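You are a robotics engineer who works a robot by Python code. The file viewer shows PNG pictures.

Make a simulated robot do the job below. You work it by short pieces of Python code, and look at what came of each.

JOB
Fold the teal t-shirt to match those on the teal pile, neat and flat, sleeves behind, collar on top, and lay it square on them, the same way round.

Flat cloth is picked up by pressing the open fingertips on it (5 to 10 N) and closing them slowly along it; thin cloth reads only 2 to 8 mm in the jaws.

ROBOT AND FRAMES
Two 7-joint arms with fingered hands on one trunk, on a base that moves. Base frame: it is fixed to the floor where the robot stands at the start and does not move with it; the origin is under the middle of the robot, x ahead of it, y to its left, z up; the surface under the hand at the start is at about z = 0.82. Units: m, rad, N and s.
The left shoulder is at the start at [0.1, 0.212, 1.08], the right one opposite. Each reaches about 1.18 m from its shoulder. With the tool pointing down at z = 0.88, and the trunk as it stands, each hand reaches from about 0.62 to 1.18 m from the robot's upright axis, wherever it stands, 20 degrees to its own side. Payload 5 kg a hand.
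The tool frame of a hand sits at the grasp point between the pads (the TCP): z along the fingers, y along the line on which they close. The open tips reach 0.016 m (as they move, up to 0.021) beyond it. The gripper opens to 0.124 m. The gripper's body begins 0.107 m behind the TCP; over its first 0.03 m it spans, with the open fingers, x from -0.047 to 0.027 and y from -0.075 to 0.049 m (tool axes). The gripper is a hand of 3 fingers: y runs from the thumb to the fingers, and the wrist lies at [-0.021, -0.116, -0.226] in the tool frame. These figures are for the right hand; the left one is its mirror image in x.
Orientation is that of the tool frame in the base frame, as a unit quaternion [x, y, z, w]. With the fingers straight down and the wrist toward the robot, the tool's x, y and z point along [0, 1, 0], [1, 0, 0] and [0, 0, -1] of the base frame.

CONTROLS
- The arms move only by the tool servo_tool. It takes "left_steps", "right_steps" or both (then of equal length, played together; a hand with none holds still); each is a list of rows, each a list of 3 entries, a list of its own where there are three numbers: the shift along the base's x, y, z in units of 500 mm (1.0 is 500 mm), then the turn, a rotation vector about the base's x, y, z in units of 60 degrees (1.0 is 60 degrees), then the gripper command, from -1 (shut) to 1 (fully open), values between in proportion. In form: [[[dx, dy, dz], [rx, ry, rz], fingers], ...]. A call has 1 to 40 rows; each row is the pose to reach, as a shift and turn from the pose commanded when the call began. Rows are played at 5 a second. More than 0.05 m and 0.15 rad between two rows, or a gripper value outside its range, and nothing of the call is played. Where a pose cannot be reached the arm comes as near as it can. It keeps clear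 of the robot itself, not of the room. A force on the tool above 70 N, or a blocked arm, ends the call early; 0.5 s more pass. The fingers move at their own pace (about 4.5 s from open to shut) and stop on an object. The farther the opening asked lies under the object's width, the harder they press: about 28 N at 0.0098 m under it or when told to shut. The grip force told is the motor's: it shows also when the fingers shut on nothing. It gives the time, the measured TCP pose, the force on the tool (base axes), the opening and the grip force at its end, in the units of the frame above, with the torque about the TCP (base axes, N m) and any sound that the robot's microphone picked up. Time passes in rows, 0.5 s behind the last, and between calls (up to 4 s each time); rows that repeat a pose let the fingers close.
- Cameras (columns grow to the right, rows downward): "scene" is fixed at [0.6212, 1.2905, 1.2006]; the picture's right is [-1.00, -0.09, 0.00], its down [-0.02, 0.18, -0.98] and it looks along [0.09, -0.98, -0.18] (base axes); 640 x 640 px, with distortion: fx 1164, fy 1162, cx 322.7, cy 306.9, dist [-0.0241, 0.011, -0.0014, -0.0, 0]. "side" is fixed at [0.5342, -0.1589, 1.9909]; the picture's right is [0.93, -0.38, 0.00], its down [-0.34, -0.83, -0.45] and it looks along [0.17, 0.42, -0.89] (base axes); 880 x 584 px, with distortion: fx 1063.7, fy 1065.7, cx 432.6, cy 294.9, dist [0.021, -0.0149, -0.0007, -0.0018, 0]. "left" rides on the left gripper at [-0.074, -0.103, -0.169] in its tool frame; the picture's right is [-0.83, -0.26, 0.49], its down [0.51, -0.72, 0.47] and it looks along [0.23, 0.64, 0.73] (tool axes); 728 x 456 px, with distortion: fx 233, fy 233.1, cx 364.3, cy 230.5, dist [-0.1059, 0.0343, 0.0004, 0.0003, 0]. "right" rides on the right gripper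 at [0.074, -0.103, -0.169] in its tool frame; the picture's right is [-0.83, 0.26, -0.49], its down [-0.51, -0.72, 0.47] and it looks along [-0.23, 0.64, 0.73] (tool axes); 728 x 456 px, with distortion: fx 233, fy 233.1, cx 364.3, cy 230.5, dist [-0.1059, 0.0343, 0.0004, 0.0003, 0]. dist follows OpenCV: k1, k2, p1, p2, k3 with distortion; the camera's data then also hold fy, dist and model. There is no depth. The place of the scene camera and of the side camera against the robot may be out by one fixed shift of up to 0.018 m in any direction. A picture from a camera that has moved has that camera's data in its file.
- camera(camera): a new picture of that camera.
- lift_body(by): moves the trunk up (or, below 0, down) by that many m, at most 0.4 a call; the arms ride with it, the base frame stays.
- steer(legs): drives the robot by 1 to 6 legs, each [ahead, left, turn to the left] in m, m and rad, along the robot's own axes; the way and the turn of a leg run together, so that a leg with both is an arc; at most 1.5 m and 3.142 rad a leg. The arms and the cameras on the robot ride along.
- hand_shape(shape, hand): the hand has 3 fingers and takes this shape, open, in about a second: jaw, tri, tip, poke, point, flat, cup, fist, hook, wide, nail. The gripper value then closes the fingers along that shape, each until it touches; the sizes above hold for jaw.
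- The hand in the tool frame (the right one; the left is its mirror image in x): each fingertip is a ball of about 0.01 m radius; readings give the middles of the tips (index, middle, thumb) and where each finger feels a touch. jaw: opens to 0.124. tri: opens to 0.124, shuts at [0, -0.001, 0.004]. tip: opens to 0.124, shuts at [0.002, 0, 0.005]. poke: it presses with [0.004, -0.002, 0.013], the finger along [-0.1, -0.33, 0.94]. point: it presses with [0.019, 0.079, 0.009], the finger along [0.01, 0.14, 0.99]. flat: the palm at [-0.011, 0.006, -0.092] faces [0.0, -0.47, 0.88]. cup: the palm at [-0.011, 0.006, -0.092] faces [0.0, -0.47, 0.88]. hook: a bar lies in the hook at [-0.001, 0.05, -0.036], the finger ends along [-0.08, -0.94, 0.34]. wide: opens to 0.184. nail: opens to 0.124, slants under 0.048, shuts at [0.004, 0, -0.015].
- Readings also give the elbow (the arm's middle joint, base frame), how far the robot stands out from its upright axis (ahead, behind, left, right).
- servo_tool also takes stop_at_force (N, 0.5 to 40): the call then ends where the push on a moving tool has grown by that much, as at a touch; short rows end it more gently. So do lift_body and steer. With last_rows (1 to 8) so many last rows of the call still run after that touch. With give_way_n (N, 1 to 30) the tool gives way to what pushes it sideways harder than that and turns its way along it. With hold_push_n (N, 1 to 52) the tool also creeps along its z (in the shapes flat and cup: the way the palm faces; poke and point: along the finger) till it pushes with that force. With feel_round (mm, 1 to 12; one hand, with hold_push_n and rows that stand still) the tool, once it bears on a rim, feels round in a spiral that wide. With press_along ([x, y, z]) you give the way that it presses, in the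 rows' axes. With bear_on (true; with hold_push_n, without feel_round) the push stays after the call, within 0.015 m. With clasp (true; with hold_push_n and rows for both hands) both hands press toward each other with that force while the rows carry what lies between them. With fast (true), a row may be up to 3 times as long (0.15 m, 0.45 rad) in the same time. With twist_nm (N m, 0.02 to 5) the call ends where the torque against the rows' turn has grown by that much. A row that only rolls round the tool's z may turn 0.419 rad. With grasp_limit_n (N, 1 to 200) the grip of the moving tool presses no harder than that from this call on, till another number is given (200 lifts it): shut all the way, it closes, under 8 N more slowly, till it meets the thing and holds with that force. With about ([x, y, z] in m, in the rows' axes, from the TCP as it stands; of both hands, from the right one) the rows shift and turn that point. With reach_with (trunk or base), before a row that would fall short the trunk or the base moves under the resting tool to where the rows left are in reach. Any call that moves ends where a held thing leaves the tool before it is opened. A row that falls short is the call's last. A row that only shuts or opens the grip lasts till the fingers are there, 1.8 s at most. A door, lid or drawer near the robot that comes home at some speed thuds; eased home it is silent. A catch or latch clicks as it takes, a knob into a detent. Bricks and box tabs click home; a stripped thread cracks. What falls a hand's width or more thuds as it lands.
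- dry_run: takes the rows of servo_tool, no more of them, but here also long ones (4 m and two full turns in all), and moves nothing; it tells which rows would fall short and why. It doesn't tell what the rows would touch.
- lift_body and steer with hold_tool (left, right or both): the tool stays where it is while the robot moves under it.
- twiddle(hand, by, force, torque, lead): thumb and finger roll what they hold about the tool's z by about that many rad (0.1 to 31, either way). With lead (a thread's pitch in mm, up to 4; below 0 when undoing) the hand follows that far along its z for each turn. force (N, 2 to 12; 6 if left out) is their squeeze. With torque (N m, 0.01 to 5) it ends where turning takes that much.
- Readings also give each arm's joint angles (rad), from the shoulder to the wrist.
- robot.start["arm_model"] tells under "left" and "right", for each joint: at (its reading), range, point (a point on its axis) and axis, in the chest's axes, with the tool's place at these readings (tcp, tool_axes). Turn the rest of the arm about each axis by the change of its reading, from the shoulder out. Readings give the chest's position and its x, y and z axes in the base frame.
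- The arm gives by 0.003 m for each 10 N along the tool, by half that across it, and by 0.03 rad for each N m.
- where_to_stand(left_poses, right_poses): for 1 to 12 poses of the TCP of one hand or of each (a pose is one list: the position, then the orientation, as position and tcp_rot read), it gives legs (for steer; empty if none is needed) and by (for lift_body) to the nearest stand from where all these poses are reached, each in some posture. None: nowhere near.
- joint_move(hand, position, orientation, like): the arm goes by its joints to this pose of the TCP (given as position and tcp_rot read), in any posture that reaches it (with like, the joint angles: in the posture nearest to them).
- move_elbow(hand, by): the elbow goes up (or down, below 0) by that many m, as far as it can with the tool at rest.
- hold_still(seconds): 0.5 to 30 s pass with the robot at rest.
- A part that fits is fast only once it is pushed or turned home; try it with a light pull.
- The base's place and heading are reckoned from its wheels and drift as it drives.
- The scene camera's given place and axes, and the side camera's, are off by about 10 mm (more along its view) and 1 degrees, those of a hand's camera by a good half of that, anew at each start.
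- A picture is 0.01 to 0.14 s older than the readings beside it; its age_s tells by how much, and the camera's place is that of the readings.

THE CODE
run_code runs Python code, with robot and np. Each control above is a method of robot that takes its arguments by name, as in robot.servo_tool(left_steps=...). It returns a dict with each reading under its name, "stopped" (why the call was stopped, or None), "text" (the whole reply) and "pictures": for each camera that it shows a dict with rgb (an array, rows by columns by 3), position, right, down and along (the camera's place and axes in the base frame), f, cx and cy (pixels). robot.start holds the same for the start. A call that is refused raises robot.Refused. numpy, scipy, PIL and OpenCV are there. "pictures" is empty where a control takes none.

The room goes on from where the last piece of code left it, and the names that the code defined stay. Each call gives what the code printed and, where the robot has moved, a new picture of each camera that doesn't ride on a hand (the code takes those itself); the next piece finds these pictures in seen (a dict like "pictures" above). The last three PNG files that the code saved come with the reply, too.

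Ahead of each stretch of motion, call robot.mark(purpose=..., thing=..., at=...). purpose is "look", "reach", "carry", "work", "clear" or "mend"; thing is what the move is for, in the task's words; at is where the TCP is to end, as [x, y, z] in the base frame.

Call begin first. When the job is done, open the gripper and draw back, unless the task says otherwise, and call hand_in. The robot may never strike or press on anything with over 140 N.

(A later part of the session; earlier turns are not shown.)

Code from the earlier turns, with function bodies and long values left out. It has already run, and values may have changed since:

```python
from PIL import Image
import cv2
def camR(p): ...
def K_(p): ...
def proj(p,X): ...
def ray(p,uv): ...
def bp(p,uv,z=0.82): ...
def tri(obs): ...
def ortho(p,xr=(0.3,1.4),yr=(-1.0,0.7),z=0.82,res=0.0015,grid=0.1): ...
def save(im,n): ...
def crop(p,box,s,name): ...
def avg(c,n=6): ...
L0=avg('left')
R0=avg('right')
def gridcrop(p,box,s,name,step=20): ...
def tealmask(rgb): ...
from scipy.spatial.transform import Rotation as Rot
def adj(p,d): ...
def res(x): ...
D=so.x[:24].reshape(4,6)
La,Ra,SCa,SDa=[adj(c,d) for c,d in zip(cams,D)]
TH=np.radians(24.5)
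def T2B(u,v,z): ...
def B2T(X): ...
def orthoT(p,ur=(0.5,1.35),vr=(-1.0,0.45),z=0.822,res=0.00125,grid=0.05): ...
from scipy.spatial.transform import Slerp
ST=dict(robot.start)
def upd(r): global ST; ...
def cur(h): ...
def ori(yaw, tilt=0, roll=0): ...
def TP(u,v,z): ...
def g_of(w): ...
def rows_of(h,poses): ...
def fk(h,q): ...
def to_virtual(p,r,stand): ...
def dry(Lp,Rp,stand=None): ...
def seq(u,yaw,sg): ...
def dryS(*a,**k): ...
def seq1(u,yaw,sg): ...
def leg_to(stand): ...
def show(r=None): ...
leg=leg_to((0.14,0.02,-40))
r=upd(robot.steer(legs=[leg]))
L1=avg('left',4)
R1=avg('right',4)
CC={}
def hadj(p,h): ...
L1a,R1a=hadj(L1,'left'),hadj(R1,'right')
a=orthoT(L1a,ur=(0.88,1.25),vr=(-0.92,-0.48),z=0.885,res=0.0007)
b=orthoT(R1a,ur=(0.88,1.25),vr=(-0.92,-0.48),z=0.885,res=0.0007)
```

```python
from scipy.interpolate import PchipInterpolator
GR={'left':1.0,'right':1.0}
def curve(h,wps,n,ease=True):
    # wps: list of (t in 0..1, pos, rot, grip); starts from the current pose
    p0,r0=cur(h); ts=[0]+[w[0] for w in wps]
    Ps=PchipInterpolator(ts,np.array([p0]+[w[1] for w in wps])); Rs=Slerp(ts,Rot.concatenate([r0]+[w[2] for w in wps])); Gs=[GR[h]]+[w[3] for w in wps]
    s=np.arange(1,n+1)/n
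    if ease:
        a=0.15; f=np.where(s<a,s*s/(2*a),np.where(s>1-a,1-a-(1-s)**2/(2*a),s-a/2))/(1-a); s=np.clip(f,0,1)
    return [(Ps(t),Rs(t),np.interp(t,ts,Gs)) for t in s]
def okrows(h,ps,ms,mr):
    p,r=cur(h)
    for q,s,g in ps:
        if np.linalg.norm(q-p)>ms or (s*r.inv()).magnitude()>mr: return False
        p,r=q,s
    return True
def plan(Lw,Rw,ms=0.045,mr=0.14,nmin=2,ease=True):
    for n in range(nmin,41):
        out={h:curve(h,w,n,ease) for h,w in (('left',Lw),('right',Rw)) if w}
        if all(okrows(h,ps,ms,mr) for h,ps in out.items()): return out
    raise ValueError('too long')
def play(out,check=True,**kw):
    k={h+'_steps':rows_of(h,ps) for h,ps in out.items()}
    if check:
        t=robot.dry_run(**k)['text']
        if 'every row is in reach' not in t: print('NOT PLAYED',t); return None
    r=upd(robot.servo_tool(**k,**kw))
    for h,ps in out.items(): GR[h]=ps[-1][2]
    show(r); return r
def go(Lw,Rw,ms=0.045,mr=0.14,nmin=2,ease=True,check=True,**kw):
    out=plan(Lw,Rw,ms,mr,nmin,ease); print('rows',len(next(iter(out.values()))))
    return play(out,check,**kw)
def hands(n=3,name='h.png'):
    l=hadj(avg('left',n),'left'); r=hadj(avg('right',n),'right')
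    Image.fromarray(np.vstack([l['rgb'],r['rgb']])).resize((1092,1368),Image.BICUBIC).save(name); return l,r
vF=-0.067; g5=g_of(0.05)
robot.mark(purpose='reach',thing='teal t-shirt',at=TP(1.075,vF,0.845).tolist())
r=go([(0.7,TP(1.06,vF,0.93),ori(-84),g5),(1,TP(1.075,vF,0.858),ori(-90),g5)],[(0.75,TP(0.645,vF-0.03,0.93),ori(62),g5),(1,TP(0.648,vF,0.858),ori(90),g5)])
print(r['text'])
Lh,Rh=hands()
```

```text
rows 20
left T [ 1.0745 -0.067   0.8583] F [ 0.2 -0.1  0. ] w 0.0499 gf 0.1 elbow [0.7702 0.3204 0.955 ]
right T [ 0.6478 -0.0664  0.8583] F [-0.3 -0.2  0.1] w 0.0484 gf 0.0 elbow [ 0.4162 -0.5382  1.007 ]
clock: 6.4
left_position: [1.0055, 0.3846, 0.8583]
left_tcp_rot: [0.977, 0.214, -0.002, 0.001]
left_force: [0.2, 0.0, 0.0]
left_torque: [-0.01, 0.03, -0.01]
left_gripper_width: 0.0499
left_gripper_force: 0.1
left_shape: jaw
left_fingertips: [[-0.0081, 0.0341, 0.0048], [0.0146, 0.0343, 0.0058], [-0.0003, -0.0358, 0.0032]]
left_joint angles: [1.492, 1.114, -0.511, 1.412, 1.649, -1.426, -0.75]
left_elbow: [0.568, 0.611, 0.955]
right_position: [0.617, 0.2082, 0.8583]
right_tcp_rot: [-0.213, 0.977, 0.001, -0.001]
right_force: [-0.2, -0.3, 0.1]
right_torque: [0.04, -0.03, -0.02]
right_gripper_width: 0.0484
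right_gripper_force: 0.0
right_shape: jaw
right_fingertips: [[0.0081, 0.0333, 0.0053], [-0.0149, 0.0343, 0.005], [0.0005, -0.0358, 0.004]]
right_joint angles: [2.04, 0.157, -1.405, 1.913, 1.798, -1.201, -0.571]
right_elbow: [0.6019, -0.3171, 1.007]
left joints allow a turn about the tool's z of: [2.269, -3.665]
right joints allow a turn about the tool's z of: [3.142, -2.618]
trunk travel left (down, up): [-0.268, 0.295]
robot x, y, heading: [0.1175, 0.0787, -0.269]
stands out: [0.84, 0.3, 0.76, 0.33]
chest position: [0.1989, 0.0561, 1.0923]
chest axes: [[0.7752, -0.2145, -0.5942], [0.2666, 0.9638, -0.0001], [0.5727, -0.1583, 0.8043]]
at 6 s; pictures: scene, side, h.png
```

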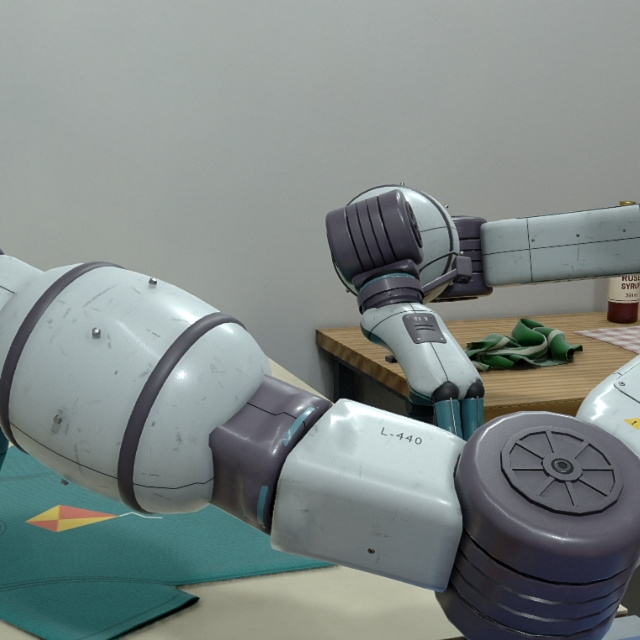

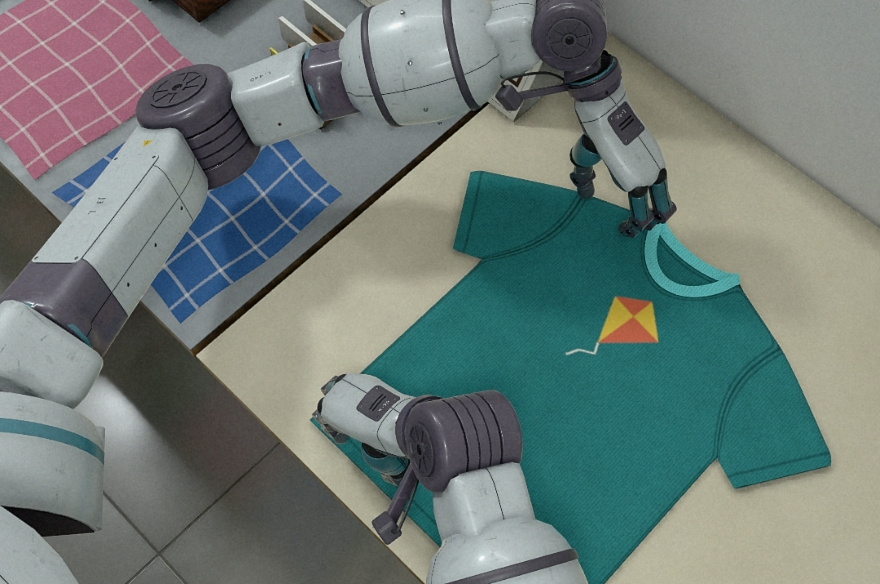

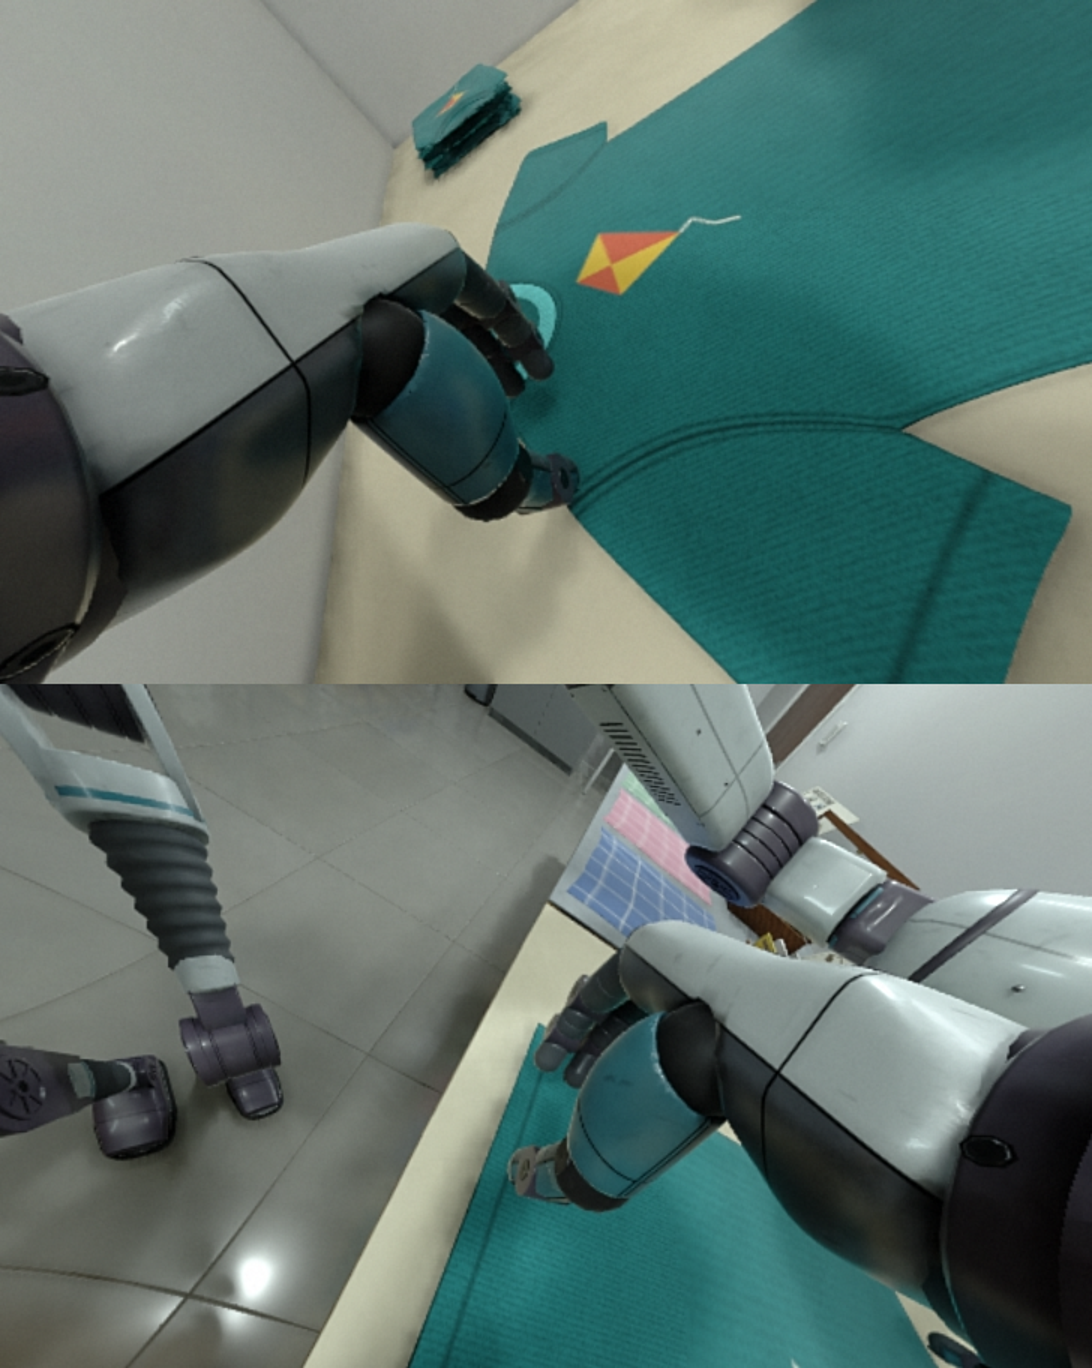

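```python
robot.mark(purpose='reach',thing='teal t-shirt',at=TP(1.075,vF,0.845).tolist())
r=upd(robot.move_elbow(hand='left',by=0.2)); show(r); print(r['left_joint angles'])
def tips(h):
    p,R=cur(h); return B2T(p+R.apply(np.array(ST[h+'_fingertips'])))
def marks(im,pts,ur,vr,res,col=(255,0,0),rad=0.01):
    for q in pts: cv2.circle(im,(int((vr[1]-q[1])/res),int((ur[1]-q[0])/res)),max(2,int(rad/res)),col,1)
    return im
Lh,Rh=hands()
a=marks(orthoT(Lh,(0.88,1.16),(-0.22,0.13),0.825,0.0005),tips('left'),(0.88,1.16),(-0.22,0.13),0.0005)
b=marks(orthoT(Rh,(0.55,0.83),(-0.22,0.13),0.825,0.0005),tips('right'),(0.55,0.83),(-0.22,0.13),0.0005)
save(np.hstack([a,b]),'h.png'); print(tips('left'),tips('right'))
```

```text
left T [ 1.0744 -0.0673  0.8588] F [ 0.1 -0.2 -0.2] w 0.0499 gf 0.3 elbow [0.7704 0.3401 1.1628]
right T [ 0.6475 -0.0667  0.8585] F [0.  0.  0.1] w 0.0484 gf 0.1 elbow [ 0.4173 -0.5387  1.0069]
[2.775, 1.203, -2.34, 1.417, 2.334, -0.944, -0.979]
[[ 1.0664 -0.1014  0.8539]
 [ 1.0891 -0.1016  0.8529]
 [ 1.0741 -0.0315  0.8557]] [[ 0.6394 -0.0334  0.8533]
 [ 0.6624 -0.0324  0.8536]
 [ 0.647  -0.1025  0.8544]]
at 10 s; pictures: scene, side, h.png
```

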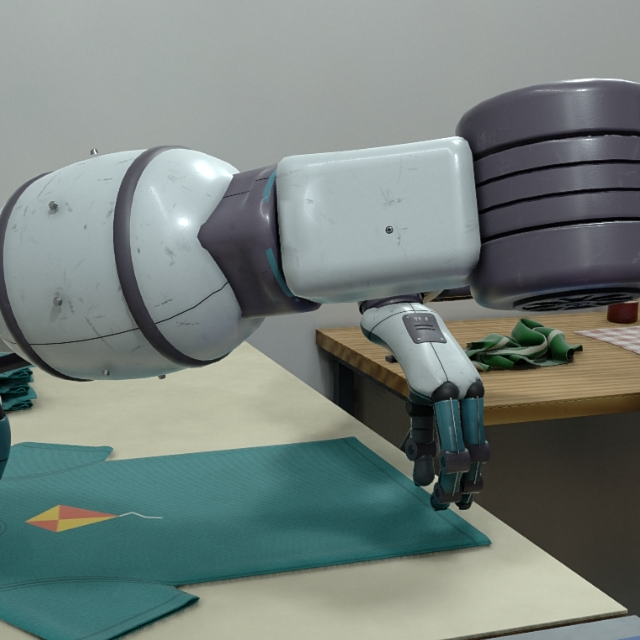

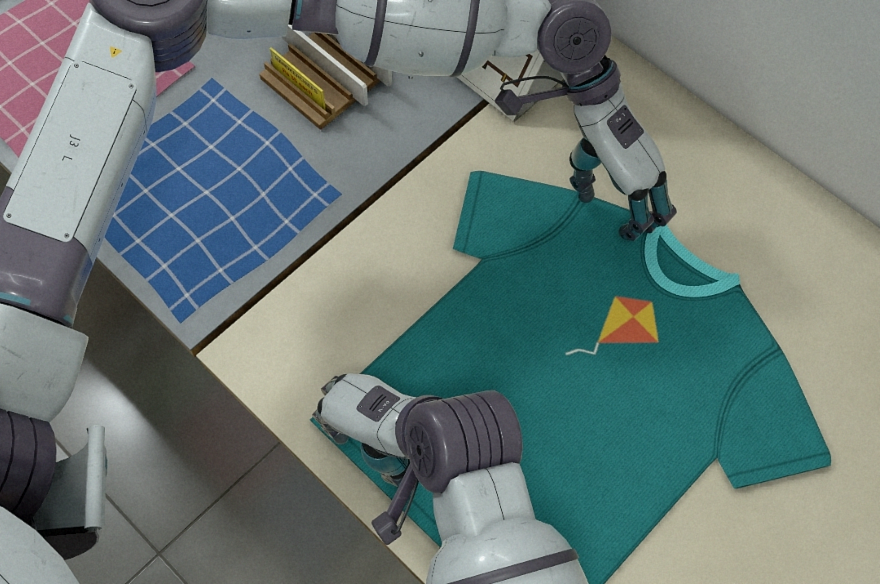

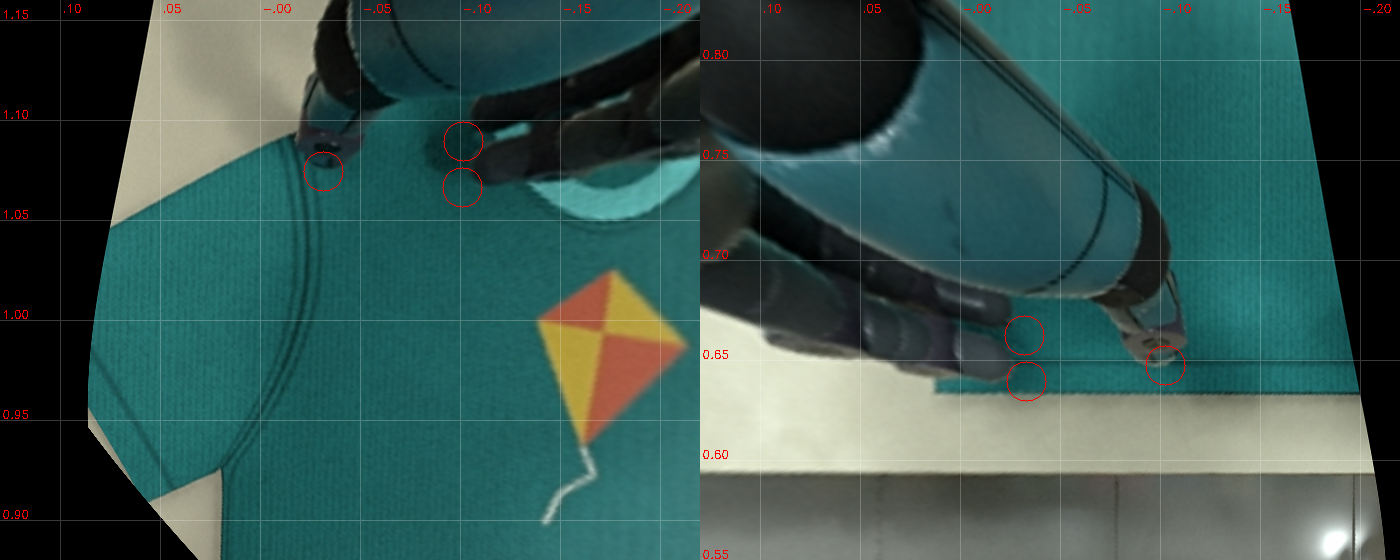

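```python
vF=-0.070
r=go([(1,TP(1.081,vF,0.845),ori(-90),g5)],[(1,TP(0.651,vF,0.845),ori(90),g5)],nmin=3,check=False)
def still(h,gs): return [[[0,0,0],[0,0,0],float(g)] for g in gs]
r=upd(robot.servo_tool(left_steps=still('left',[g5]*7),right_steps=still('right',[g5]*7),hold_push_n=7,bear_on=True)); print(r['text']); show(r)
```

```text
rows 3
left T [ 1.0809 -0.0694  0.8453] F [ 0.1 -0.   0. ] w 0.0499 gf 0.0 elbow [0.775  0.3357 1.1491]
right T [ 0.6506 -0.0706  0.8451] F [-0.  -0.1  0.3] w 0.0484 gf 0.1 elbow [ 0.4146 -0.5395  0.999 ]
clock: 13.1
left_position: [1.0119, 0.3844, 0.8442]
left_tcp_rot: [0.977, 0.213, 0.001, -0.001]
left_force: [-0.5, 0.6, 7.7]
left_mean force: [0.0, 0.49, 6.25]
left_still pressing with: 7
left_torque: [0.25, 0.13, 0.02]
left_gripper_width: 0.0484
left_gripper_force: 0.1
left_shape: jaw
left_fingertips: [[-0.0081, 0.0341, 0.0048], [0.0146, 0.0343, 0.0058], [0.0001, -0.0363, 0.0039]]
left_joint angles: [2.684, 1.203, -2.255, 1.389, 2.316, -0.948, -0.988]
left_elbow: [0.5668, 0.6258, 1.1489]
right_position: [0.6206, 0.2061, 0.8394]
right_tcp_rot: [-0.212, 0.977, 0.003, 0.0]
right_force: [-0.1, -0.6, 5.1]
right_mean force: [-0.19, -0.28, 4.29]
right_still pressing with: 7
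right_torque: [0.11, 0.03, -0.01]
right_gripper_width: 0.0502
right_gripper_force: 0.1
right_shape: jaw
right_fingertips: [[0.0095, 0.0342, 0.0048], [-0.0156, 0.0341, 0.0049], [0.0, -0.0356, 0.0028]]
right_joint angles: [2.019, 0.164, -1.422, 1.906, 1.78, -1.187, -0.592]
right_elbow: [0.6, -0.3189, 0.9939]
left joints allow a turn about the tool's z of: [2.094, -0.698]
right joints allow a turn about the tool's z of: [3.142, -2.618]
trunk travel left (down, up): [-0.268, 0.295]
robot x, y, heading: [0.1175, 0.0787, -0.269]
stands out: [0.85, 0.3, 0.77, 0.33]
chest position: [0.1981, 0.0551, 1.0906]
chest axes: [[0.775, -0.2139, -0.5947], [0.2666, 0.9638, 0.0007], [0.573, -0.1591, 0.804]]
left T [ 1.0802 -0.0698  0.8442] F [-0.2  0.8  7.7] w 0.0484 gf 0.1 elbow [0.7753 0.3344 1.1489]
right T [ 0.6502 -0.0698  0.8394] F [-0.3 -0.5  5.1] w 0.0502 gf 0.1 elbow [ 0.4137 -0.539   0.9939]
at 13 s; pictures: scene, side
```

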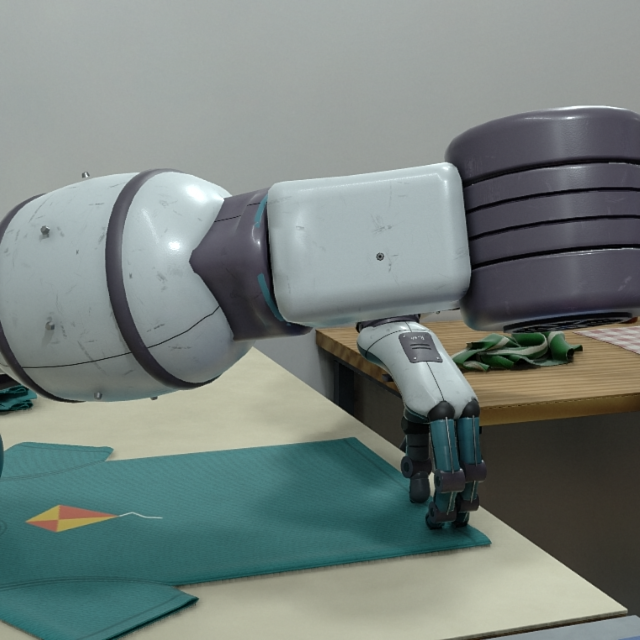

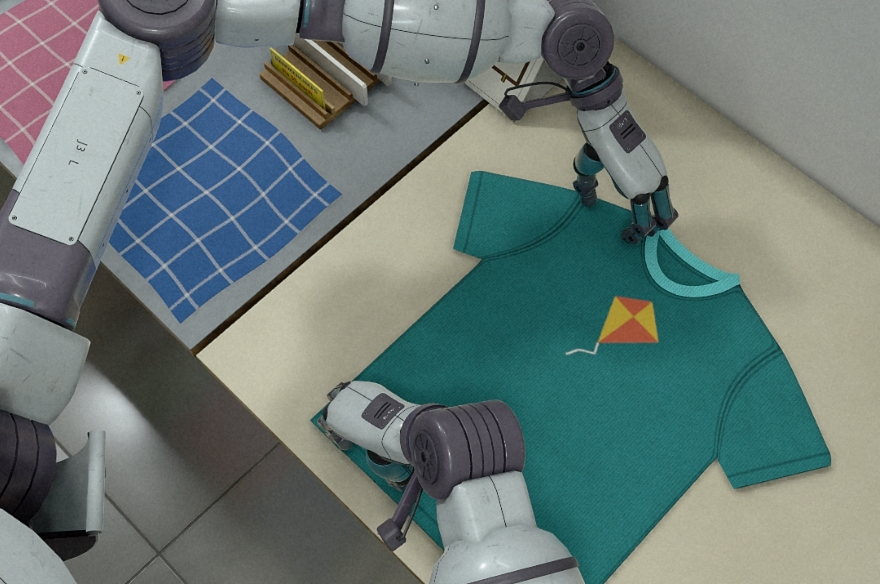

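```python
def cop(h):
    F=np.array(ST[h+'_force'],float); T=np.array(ST[h+'_torque'],float); p,R=cur(h)
    f=R.inv().apply(F); t=R.inv().apply(T)
    if abs(f[2])<1: return None
    rz=0.015; return np.round([(rz*f[0]-t[1])/f[2],(t[0]+rz*f[1])/f[2]],4)
print(cop('left'),cop('right'))
rv=(ori(-90,-1.5)*ori(-90).inv()).as_rotvec()/np.radians(60)
r=upd(robot.servo_tool(left_steps=[[[0,0,0],(rv*k).tolist(),g5] for k in (0.5,1,1,1)],right_steps=still('right',[g5]*4),hold_push_n=8,bear_on=True)); show(r); print(cop('left'),cop('right'), r['left_fingertips'], r['right_fingertips'])
Lh,Rh=hands()
```

```text
[-0.0015 -0.0351] [-0.0046  0.0234]
left T [ 1.0802 -0.0697  0.8435] F [0.9 0.1 7.5] w 0.0497 gf 0.0 elbow [0.7764 0.3319 1.1499]
right T [ 0.6505 -0.0698  0.8394] F [-0.1 -0.3  8. ] w 0.0502 gf 0.0 elbow [ 0.4137 -0.539   0.9939]
[-0.0052  0.0048] [-0.0139  0.0093] [[-0.0081, 0.0341, 0.0048], [0.0146, 0.0343, 0.0058], [0.0003, -0.0356, 0.003]] [[0.0083, 0.0354, 0.0051], [-0.016, 0.0337, 0.0043], [0.0, -0.0356, 0.0028]]
at 14 s; pictures: scene, side, h.png
```

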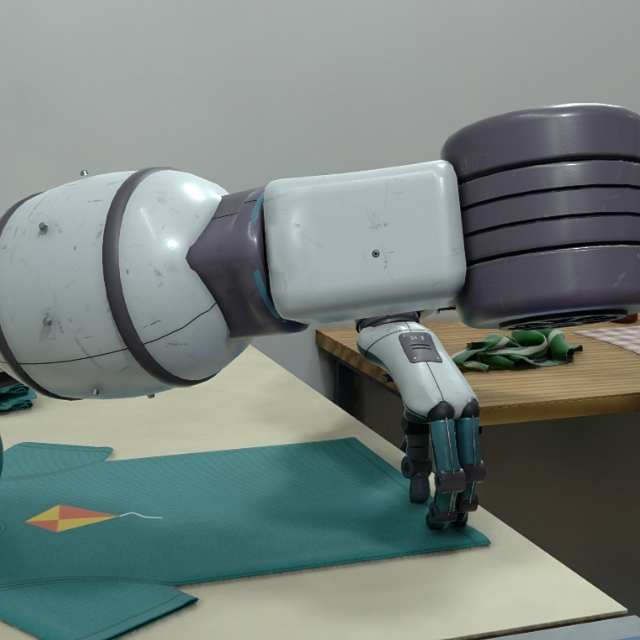

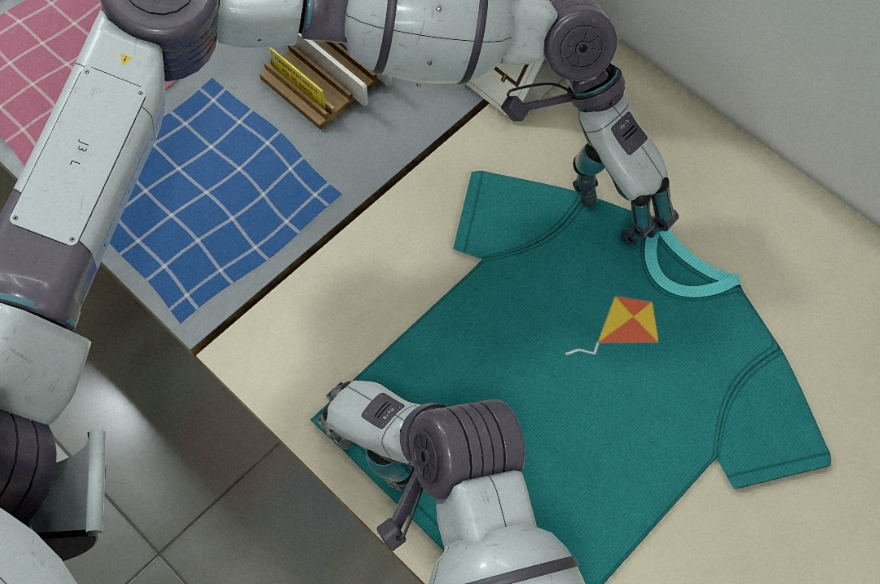

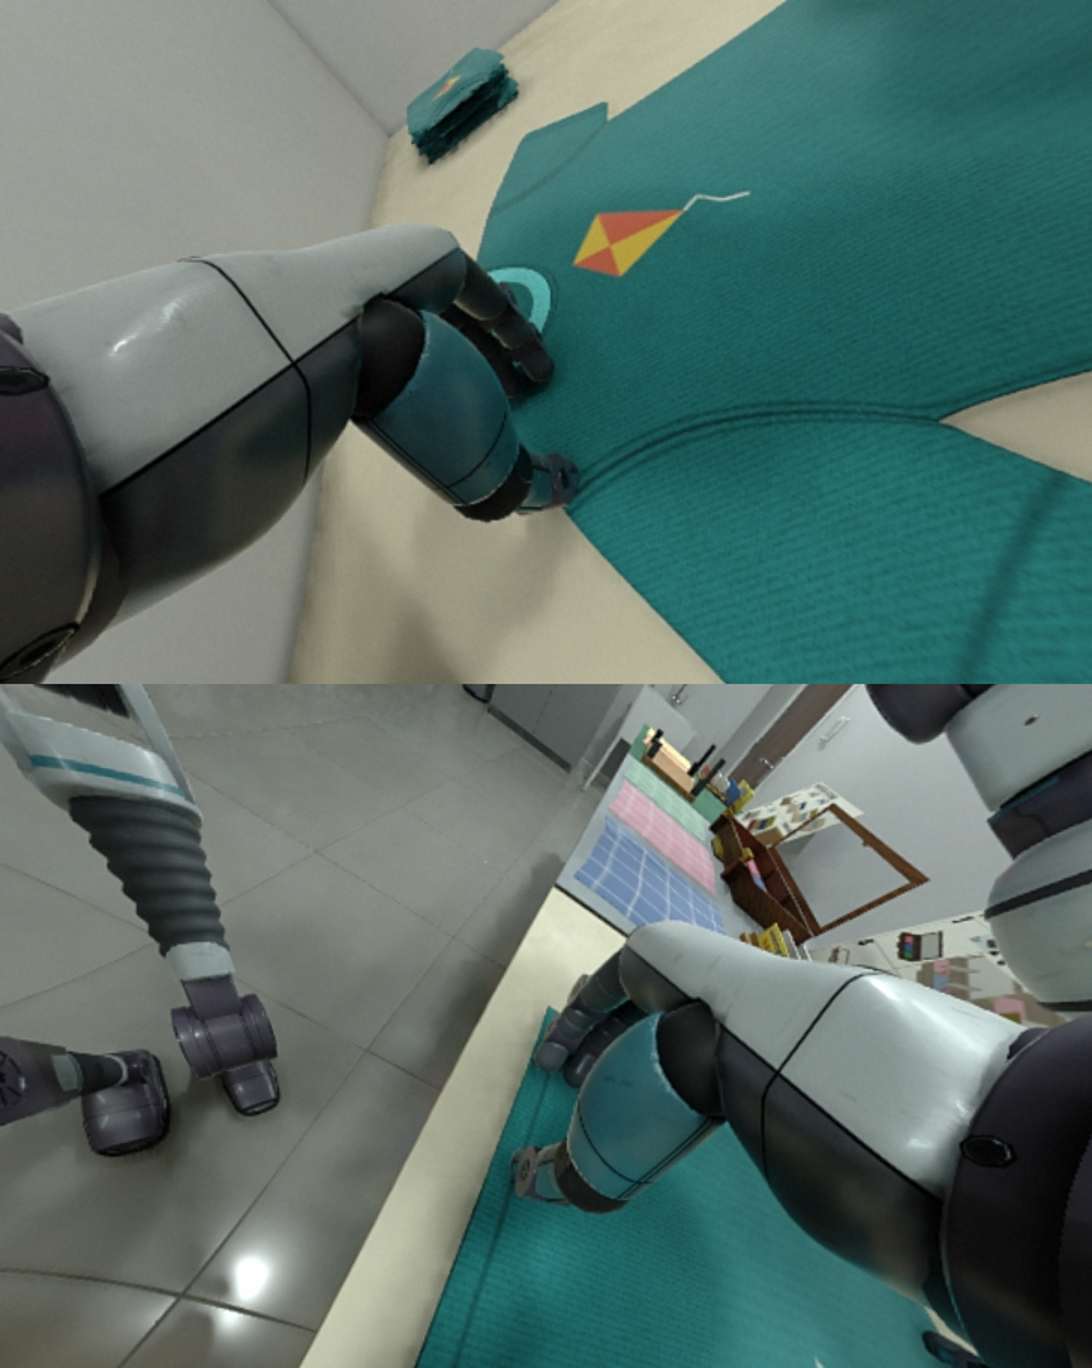

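```python
robot.mark(purpose='work',thing='teal t-shirt',at=TP(1.08,vF,0.843).tolist())
gs=list(np.linspace(g5,-1,12)[1:])+[-1,-1]
r=upd(robot.servo_tool(left_steps=still('left',gs),right_steps=still('right',gs),hold_push_n=8)); GR['left']=GR['right']=-1; print(r['text']); show(r)
Lh,Rh=hands()
```

```text
clock: 19.8
left_position: [1.0114, 0.3834, 0.8421]
left_tcp_rot: [0.977, 0.211, -0.003, -0.008]
left_force: [-1.8, -1.0, 8.6]
left_mean force: [0.18, -0.39, 7.79]
left_torque: [-0.14, 0.06, -0.03]
left_gripper_width: 0.0079
left_gripper_force: 27.7
left_shape: jaw
left_fingertips: [[-0.0069, 0.0117, 0.003], [0.0166, 0.0117, 0.0029], [-0.0007, -0.0076, 0.0023]]
left_touch: [[-0.0124, 0.0132, 0.0156], -, -]
left_joint angles: [2.676, 1.196, -2.25, 1.386, 2.307, -0.956, -0.981]
left_elbow: [0.5701, 0.6243, 1.1488]
right_position: [0.6204, 0.2064, 0.8375]
right_tcp_rot: [-0.212, 0.977, 0.002, 0.0]
right_force: [0.7, 0.6, 8.3]
right_mean force: [0.28, 0.31, 7.64]
right_torque: [0.02, 0.04, -0.02]
right_gripper_width: 0.0067
right_gripper_force: 27.9
right_shape: jaw
right_fingertips: [[0.0088, 0.0115, 0.0045], [-0.0146, 0.0094, 0.003], [0.0012, -0.0064, 0.0005]]
right_joint angles: [2.016, 0.162, -1.424, 1.904, 1.777, -1.189, -0.592]
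right_elbow: [0.6001, -0.3188, 0.9919]
left joints allow a turn about the tool's z of: [2.094, -3.665]
right joints allow a turn about the tool's z of: [3.142, -2.618]
trunk travel left (down, up): [-0.268, 0.295]
robot x, y, heading: [0.1175, 0.0787, -0.269]
stands out: [0.84, 0.3, 0.76, 0.33]
chest position: [0.1977, 0.0551, 1.0906]
chest axes: [[0.7752, -0.2139, -0.5944], [0.2666, 0.9638, 0.0008], [0.5727, -0.1591, 0.8042]]
left T [ 1.0793 -0.0705  0.8421] F [-2.1 -0.2  8.6] w 0.0079 gf 27.7 elbow [0.7777 0.3317 1.1488]
right T [ 0.6501 -0.0695  0.8375] F [0.9 0.3 8.3] w 0.0067 gf 27.9 elbow [ 0.4139 -0.539   0.9919]
at 20 s; pictures: scene, side, h.png
```

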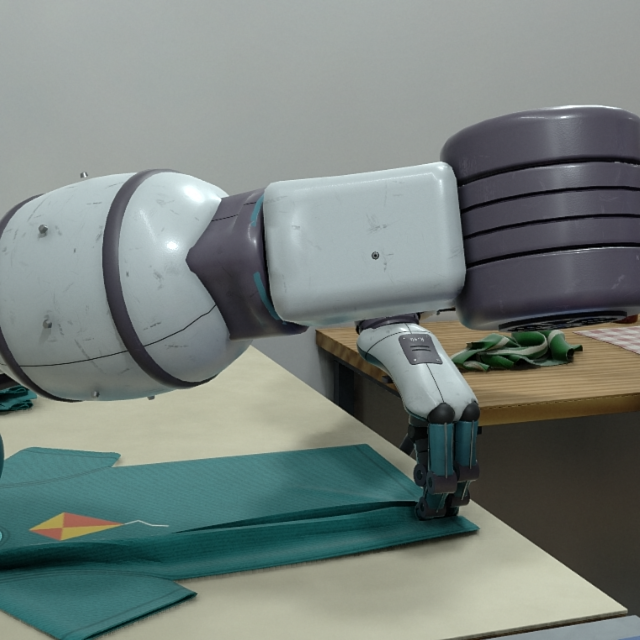

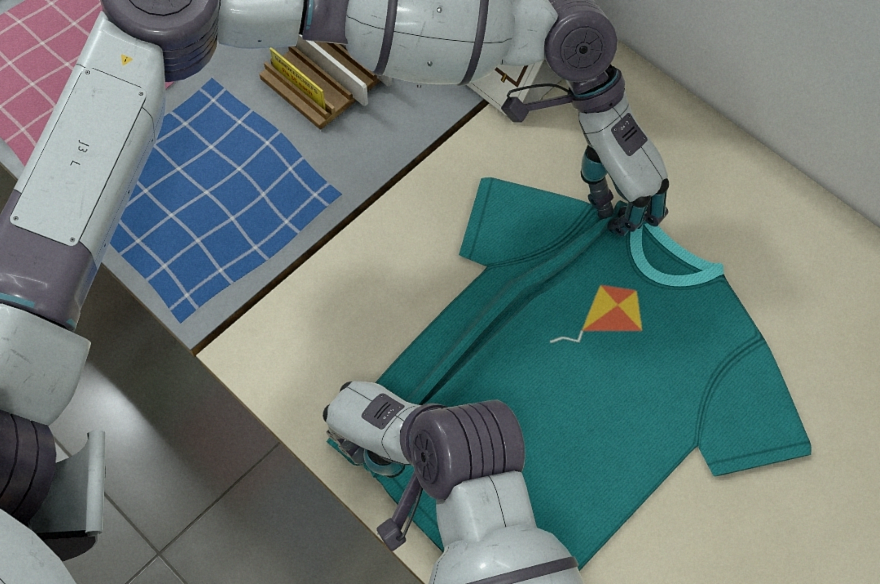

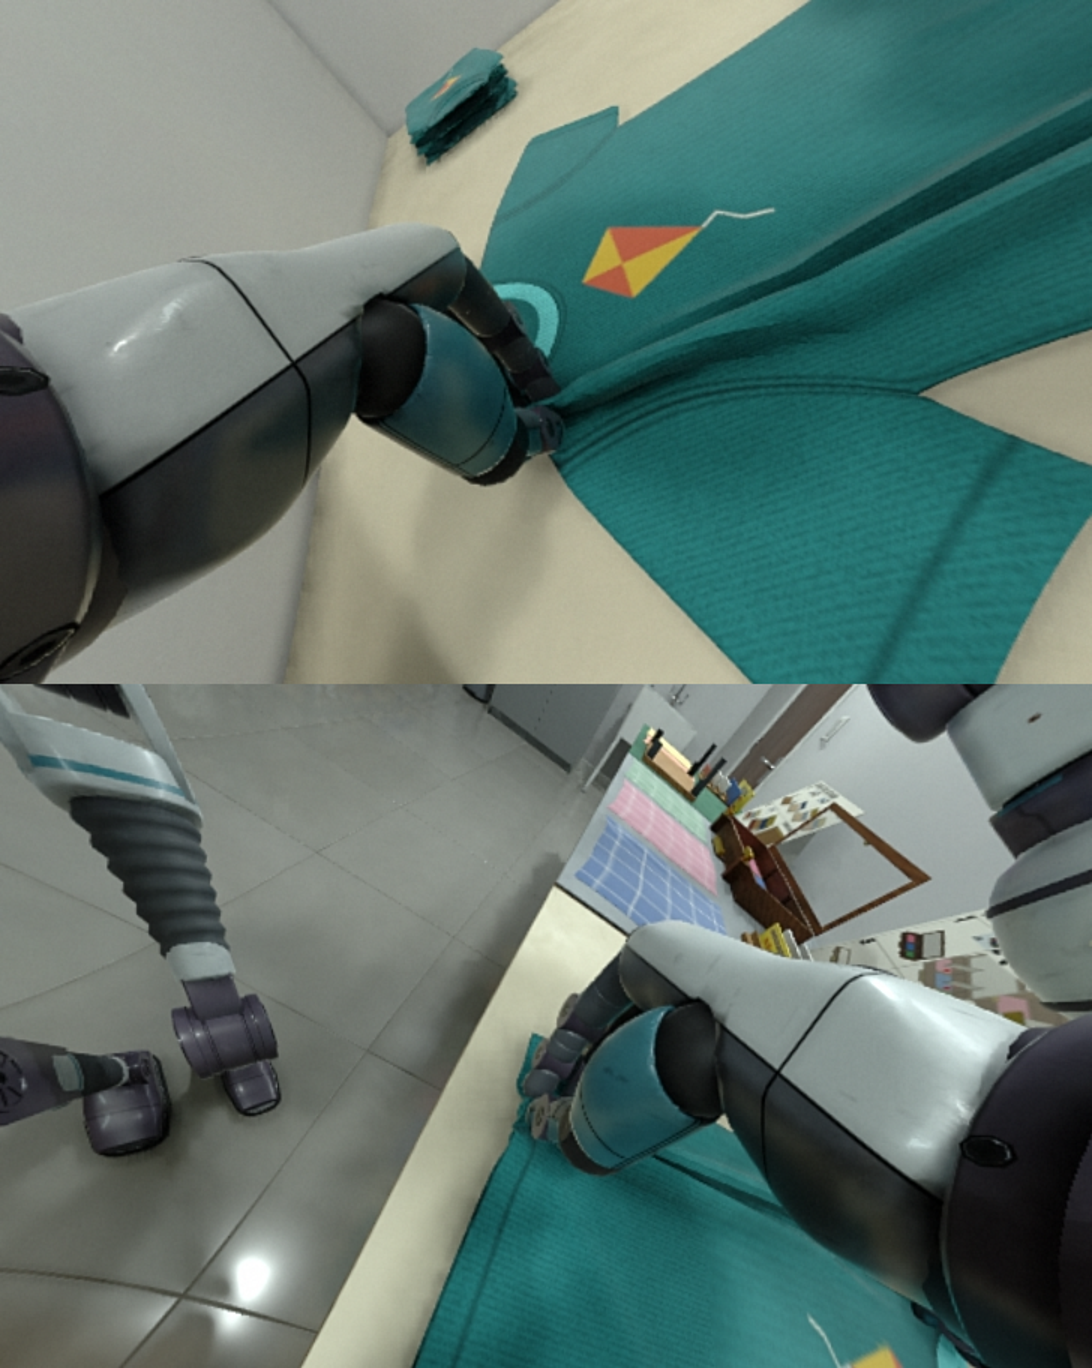

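```python
robot.mark(purpose='work',thing='teal t-shirt',at=TP(1.066,0.12,1.215).tolist())
uL,uR=1.066,0.634
r=go([(0.15,TP(1.078,-0.062,0.90),ori(-90),-1),(0.55,TP(1.07,0.01,1.05),ori(-90),-1),(1,TP(uL,0.12,1.215),ori(-90),-1)],
     [(0.15,TP(0.648,-0.062,0.897),ori(90),-1),(0.55,TP(0.638,0.01,1.047),ori(90),-1),(1,TP(uR,0.12,1.212),ori(90),-1)],ms=0.028)
Lh,Rh=hands()
```

```text
rows 19
left T [1.0674 0.1214 1.2094] F [-0.3 -0.2 -0.6] w 0.0077 gf 27.5 elbow [0.7563 0.3622 1.172 ]
right T [0.6353 0.1198 1.2078] F [ 0.1  0.  -0.2] w 0.0058 gf 27.2 elbow [ 0.4372 -0.3718  1.3542]
at 25 s; pictures: scene, side, h.png
```

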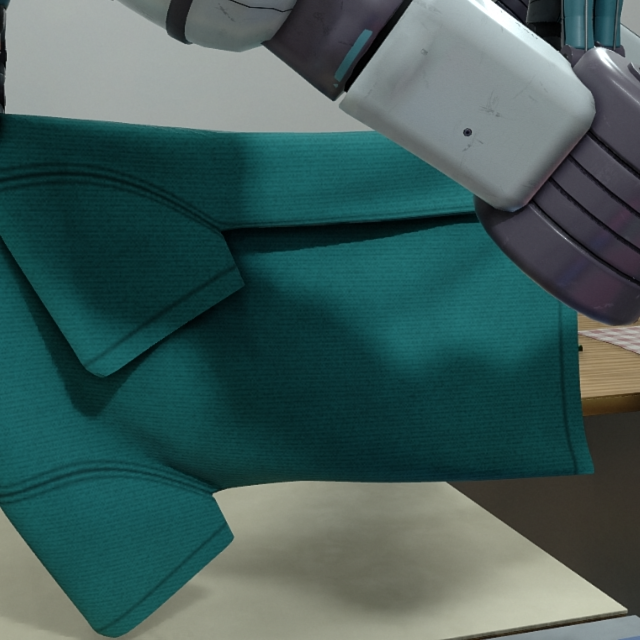

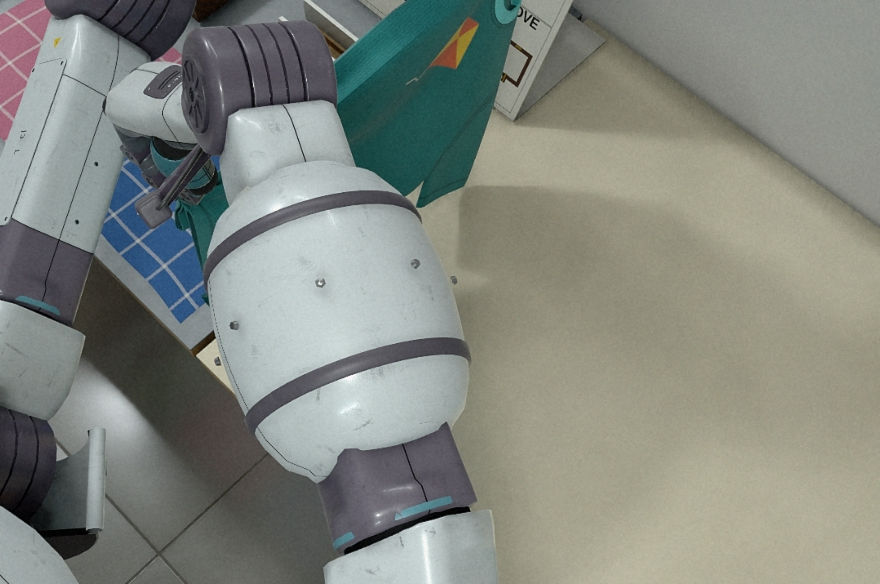

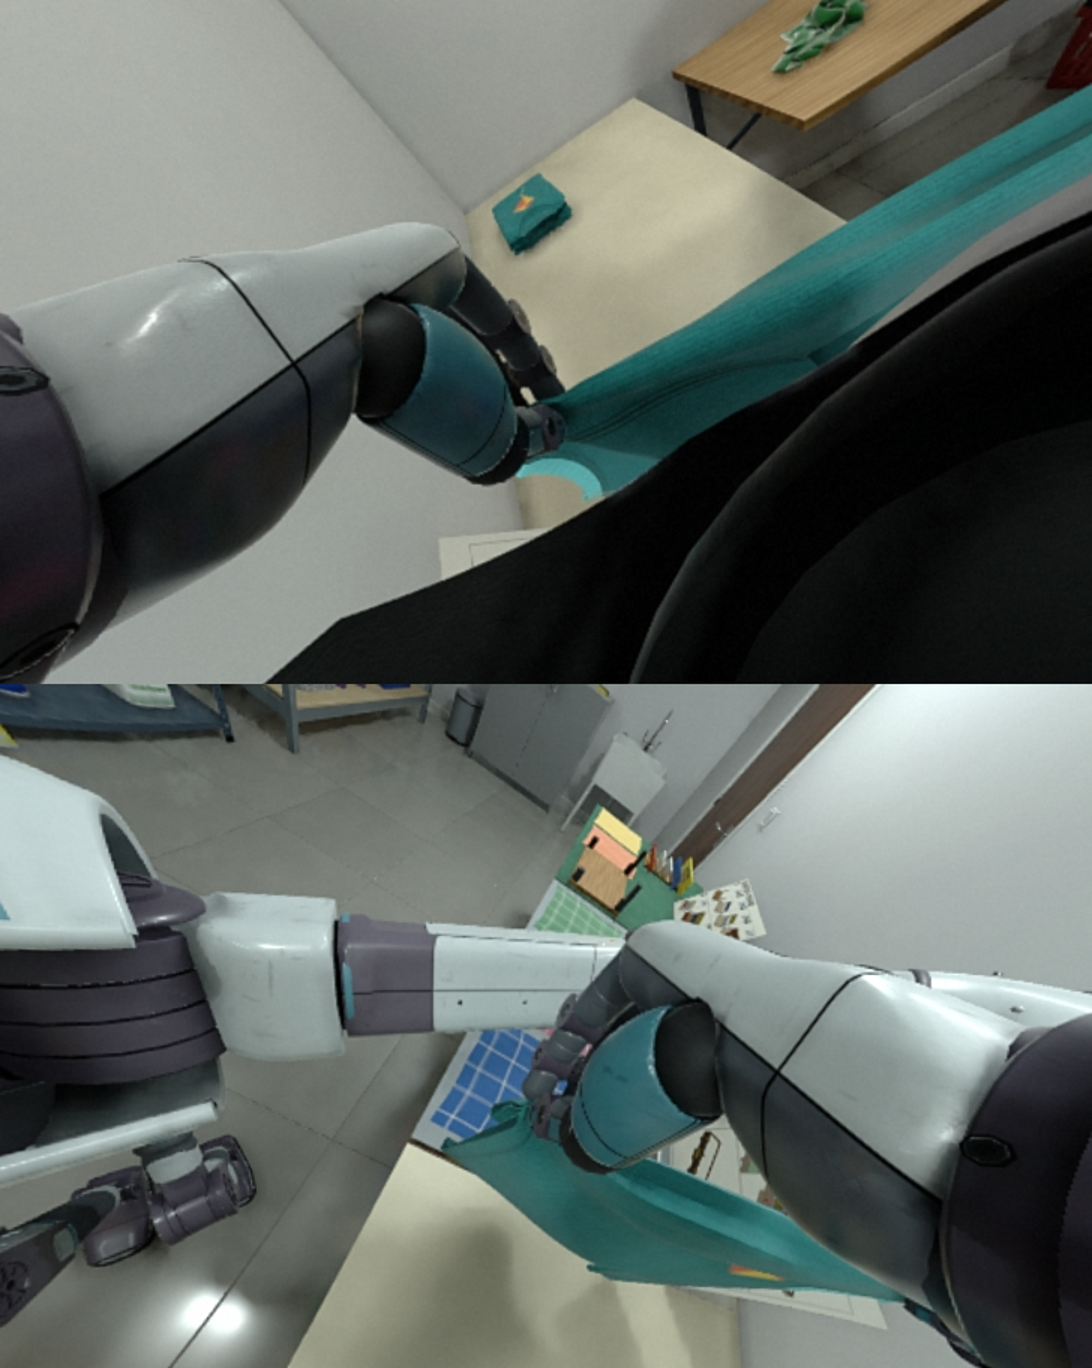

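```python
robot.mark(purpose='work',thing='teal t-shirt',at=TP(uL,-0.29,0.85).tolist())
r=go([(0.2,TP(uL,0.04,1.165),ori(-90,-2),-1),(1,TP(uL,-0.20,0.935),ori(-90,-20),-1)],
     [(0.2,TP(uR,0.04,1.162),ori(90,2),-1),(1,TP(uR,-0.20,0.932),ori(90,18),-1)],ms=0.024)
Lh,Rh=hands()
```

```text
rows 23
left T [ 1.0664 -0.2004  0.935 ] F [-0.3 -0.1 -0.3] w 0.0076 gf 28.1 elbow [0.8253 0.1856 1.127 ]
right T [ 0.6332 -0.2007  0.9324] F [ 0.7 -0.2 -0.2] w 0.0058 gf 28.4 elbow [ 0.2976 -0.6299  1.0349]
at 31 s; pictures: scene, side, h.png
```

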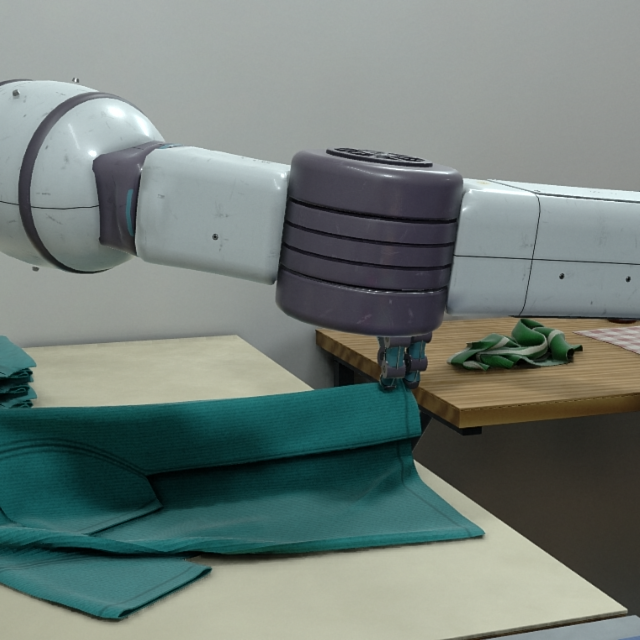

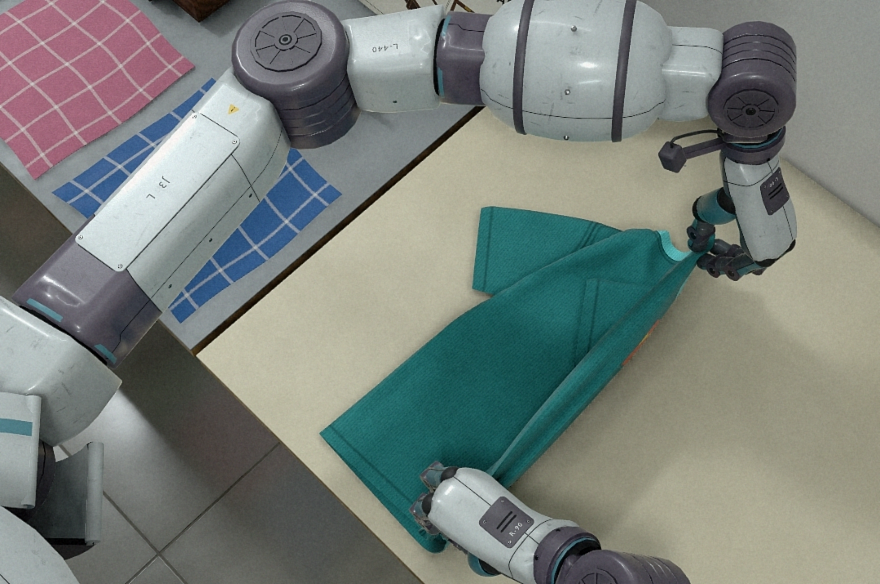

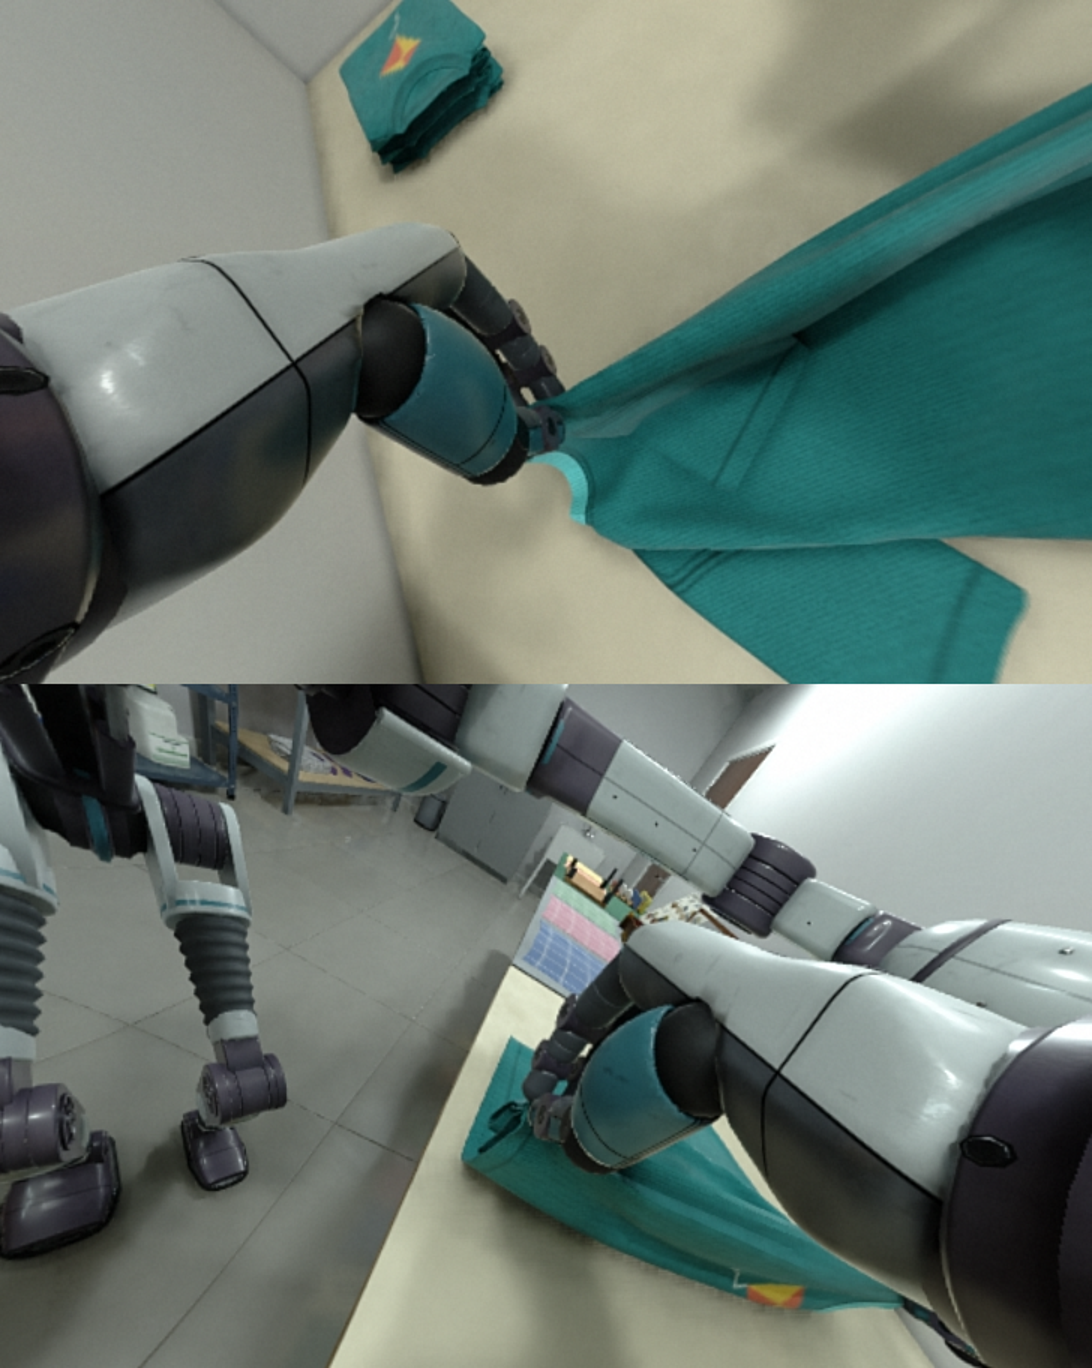

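```python
def side(n=4): return adj(avg('side',n),D[3])
def scene(n=4): return adj(avg('scene',n),D[2])
sd=side(); sc=scene()
save(orthoT(sd,(0.55,1.2),(-0.4,0.2),0.826,0.0007),'a.png')
crop(sc,(0,360,500,640),2.6,'b.png')
save(orthoT(Lh,(0.8,1.2),(-0.3,0.15),0.826,0.0005),'c.png')
```

```text
at 31 s; pictures: a.png, b.png, c.png
```

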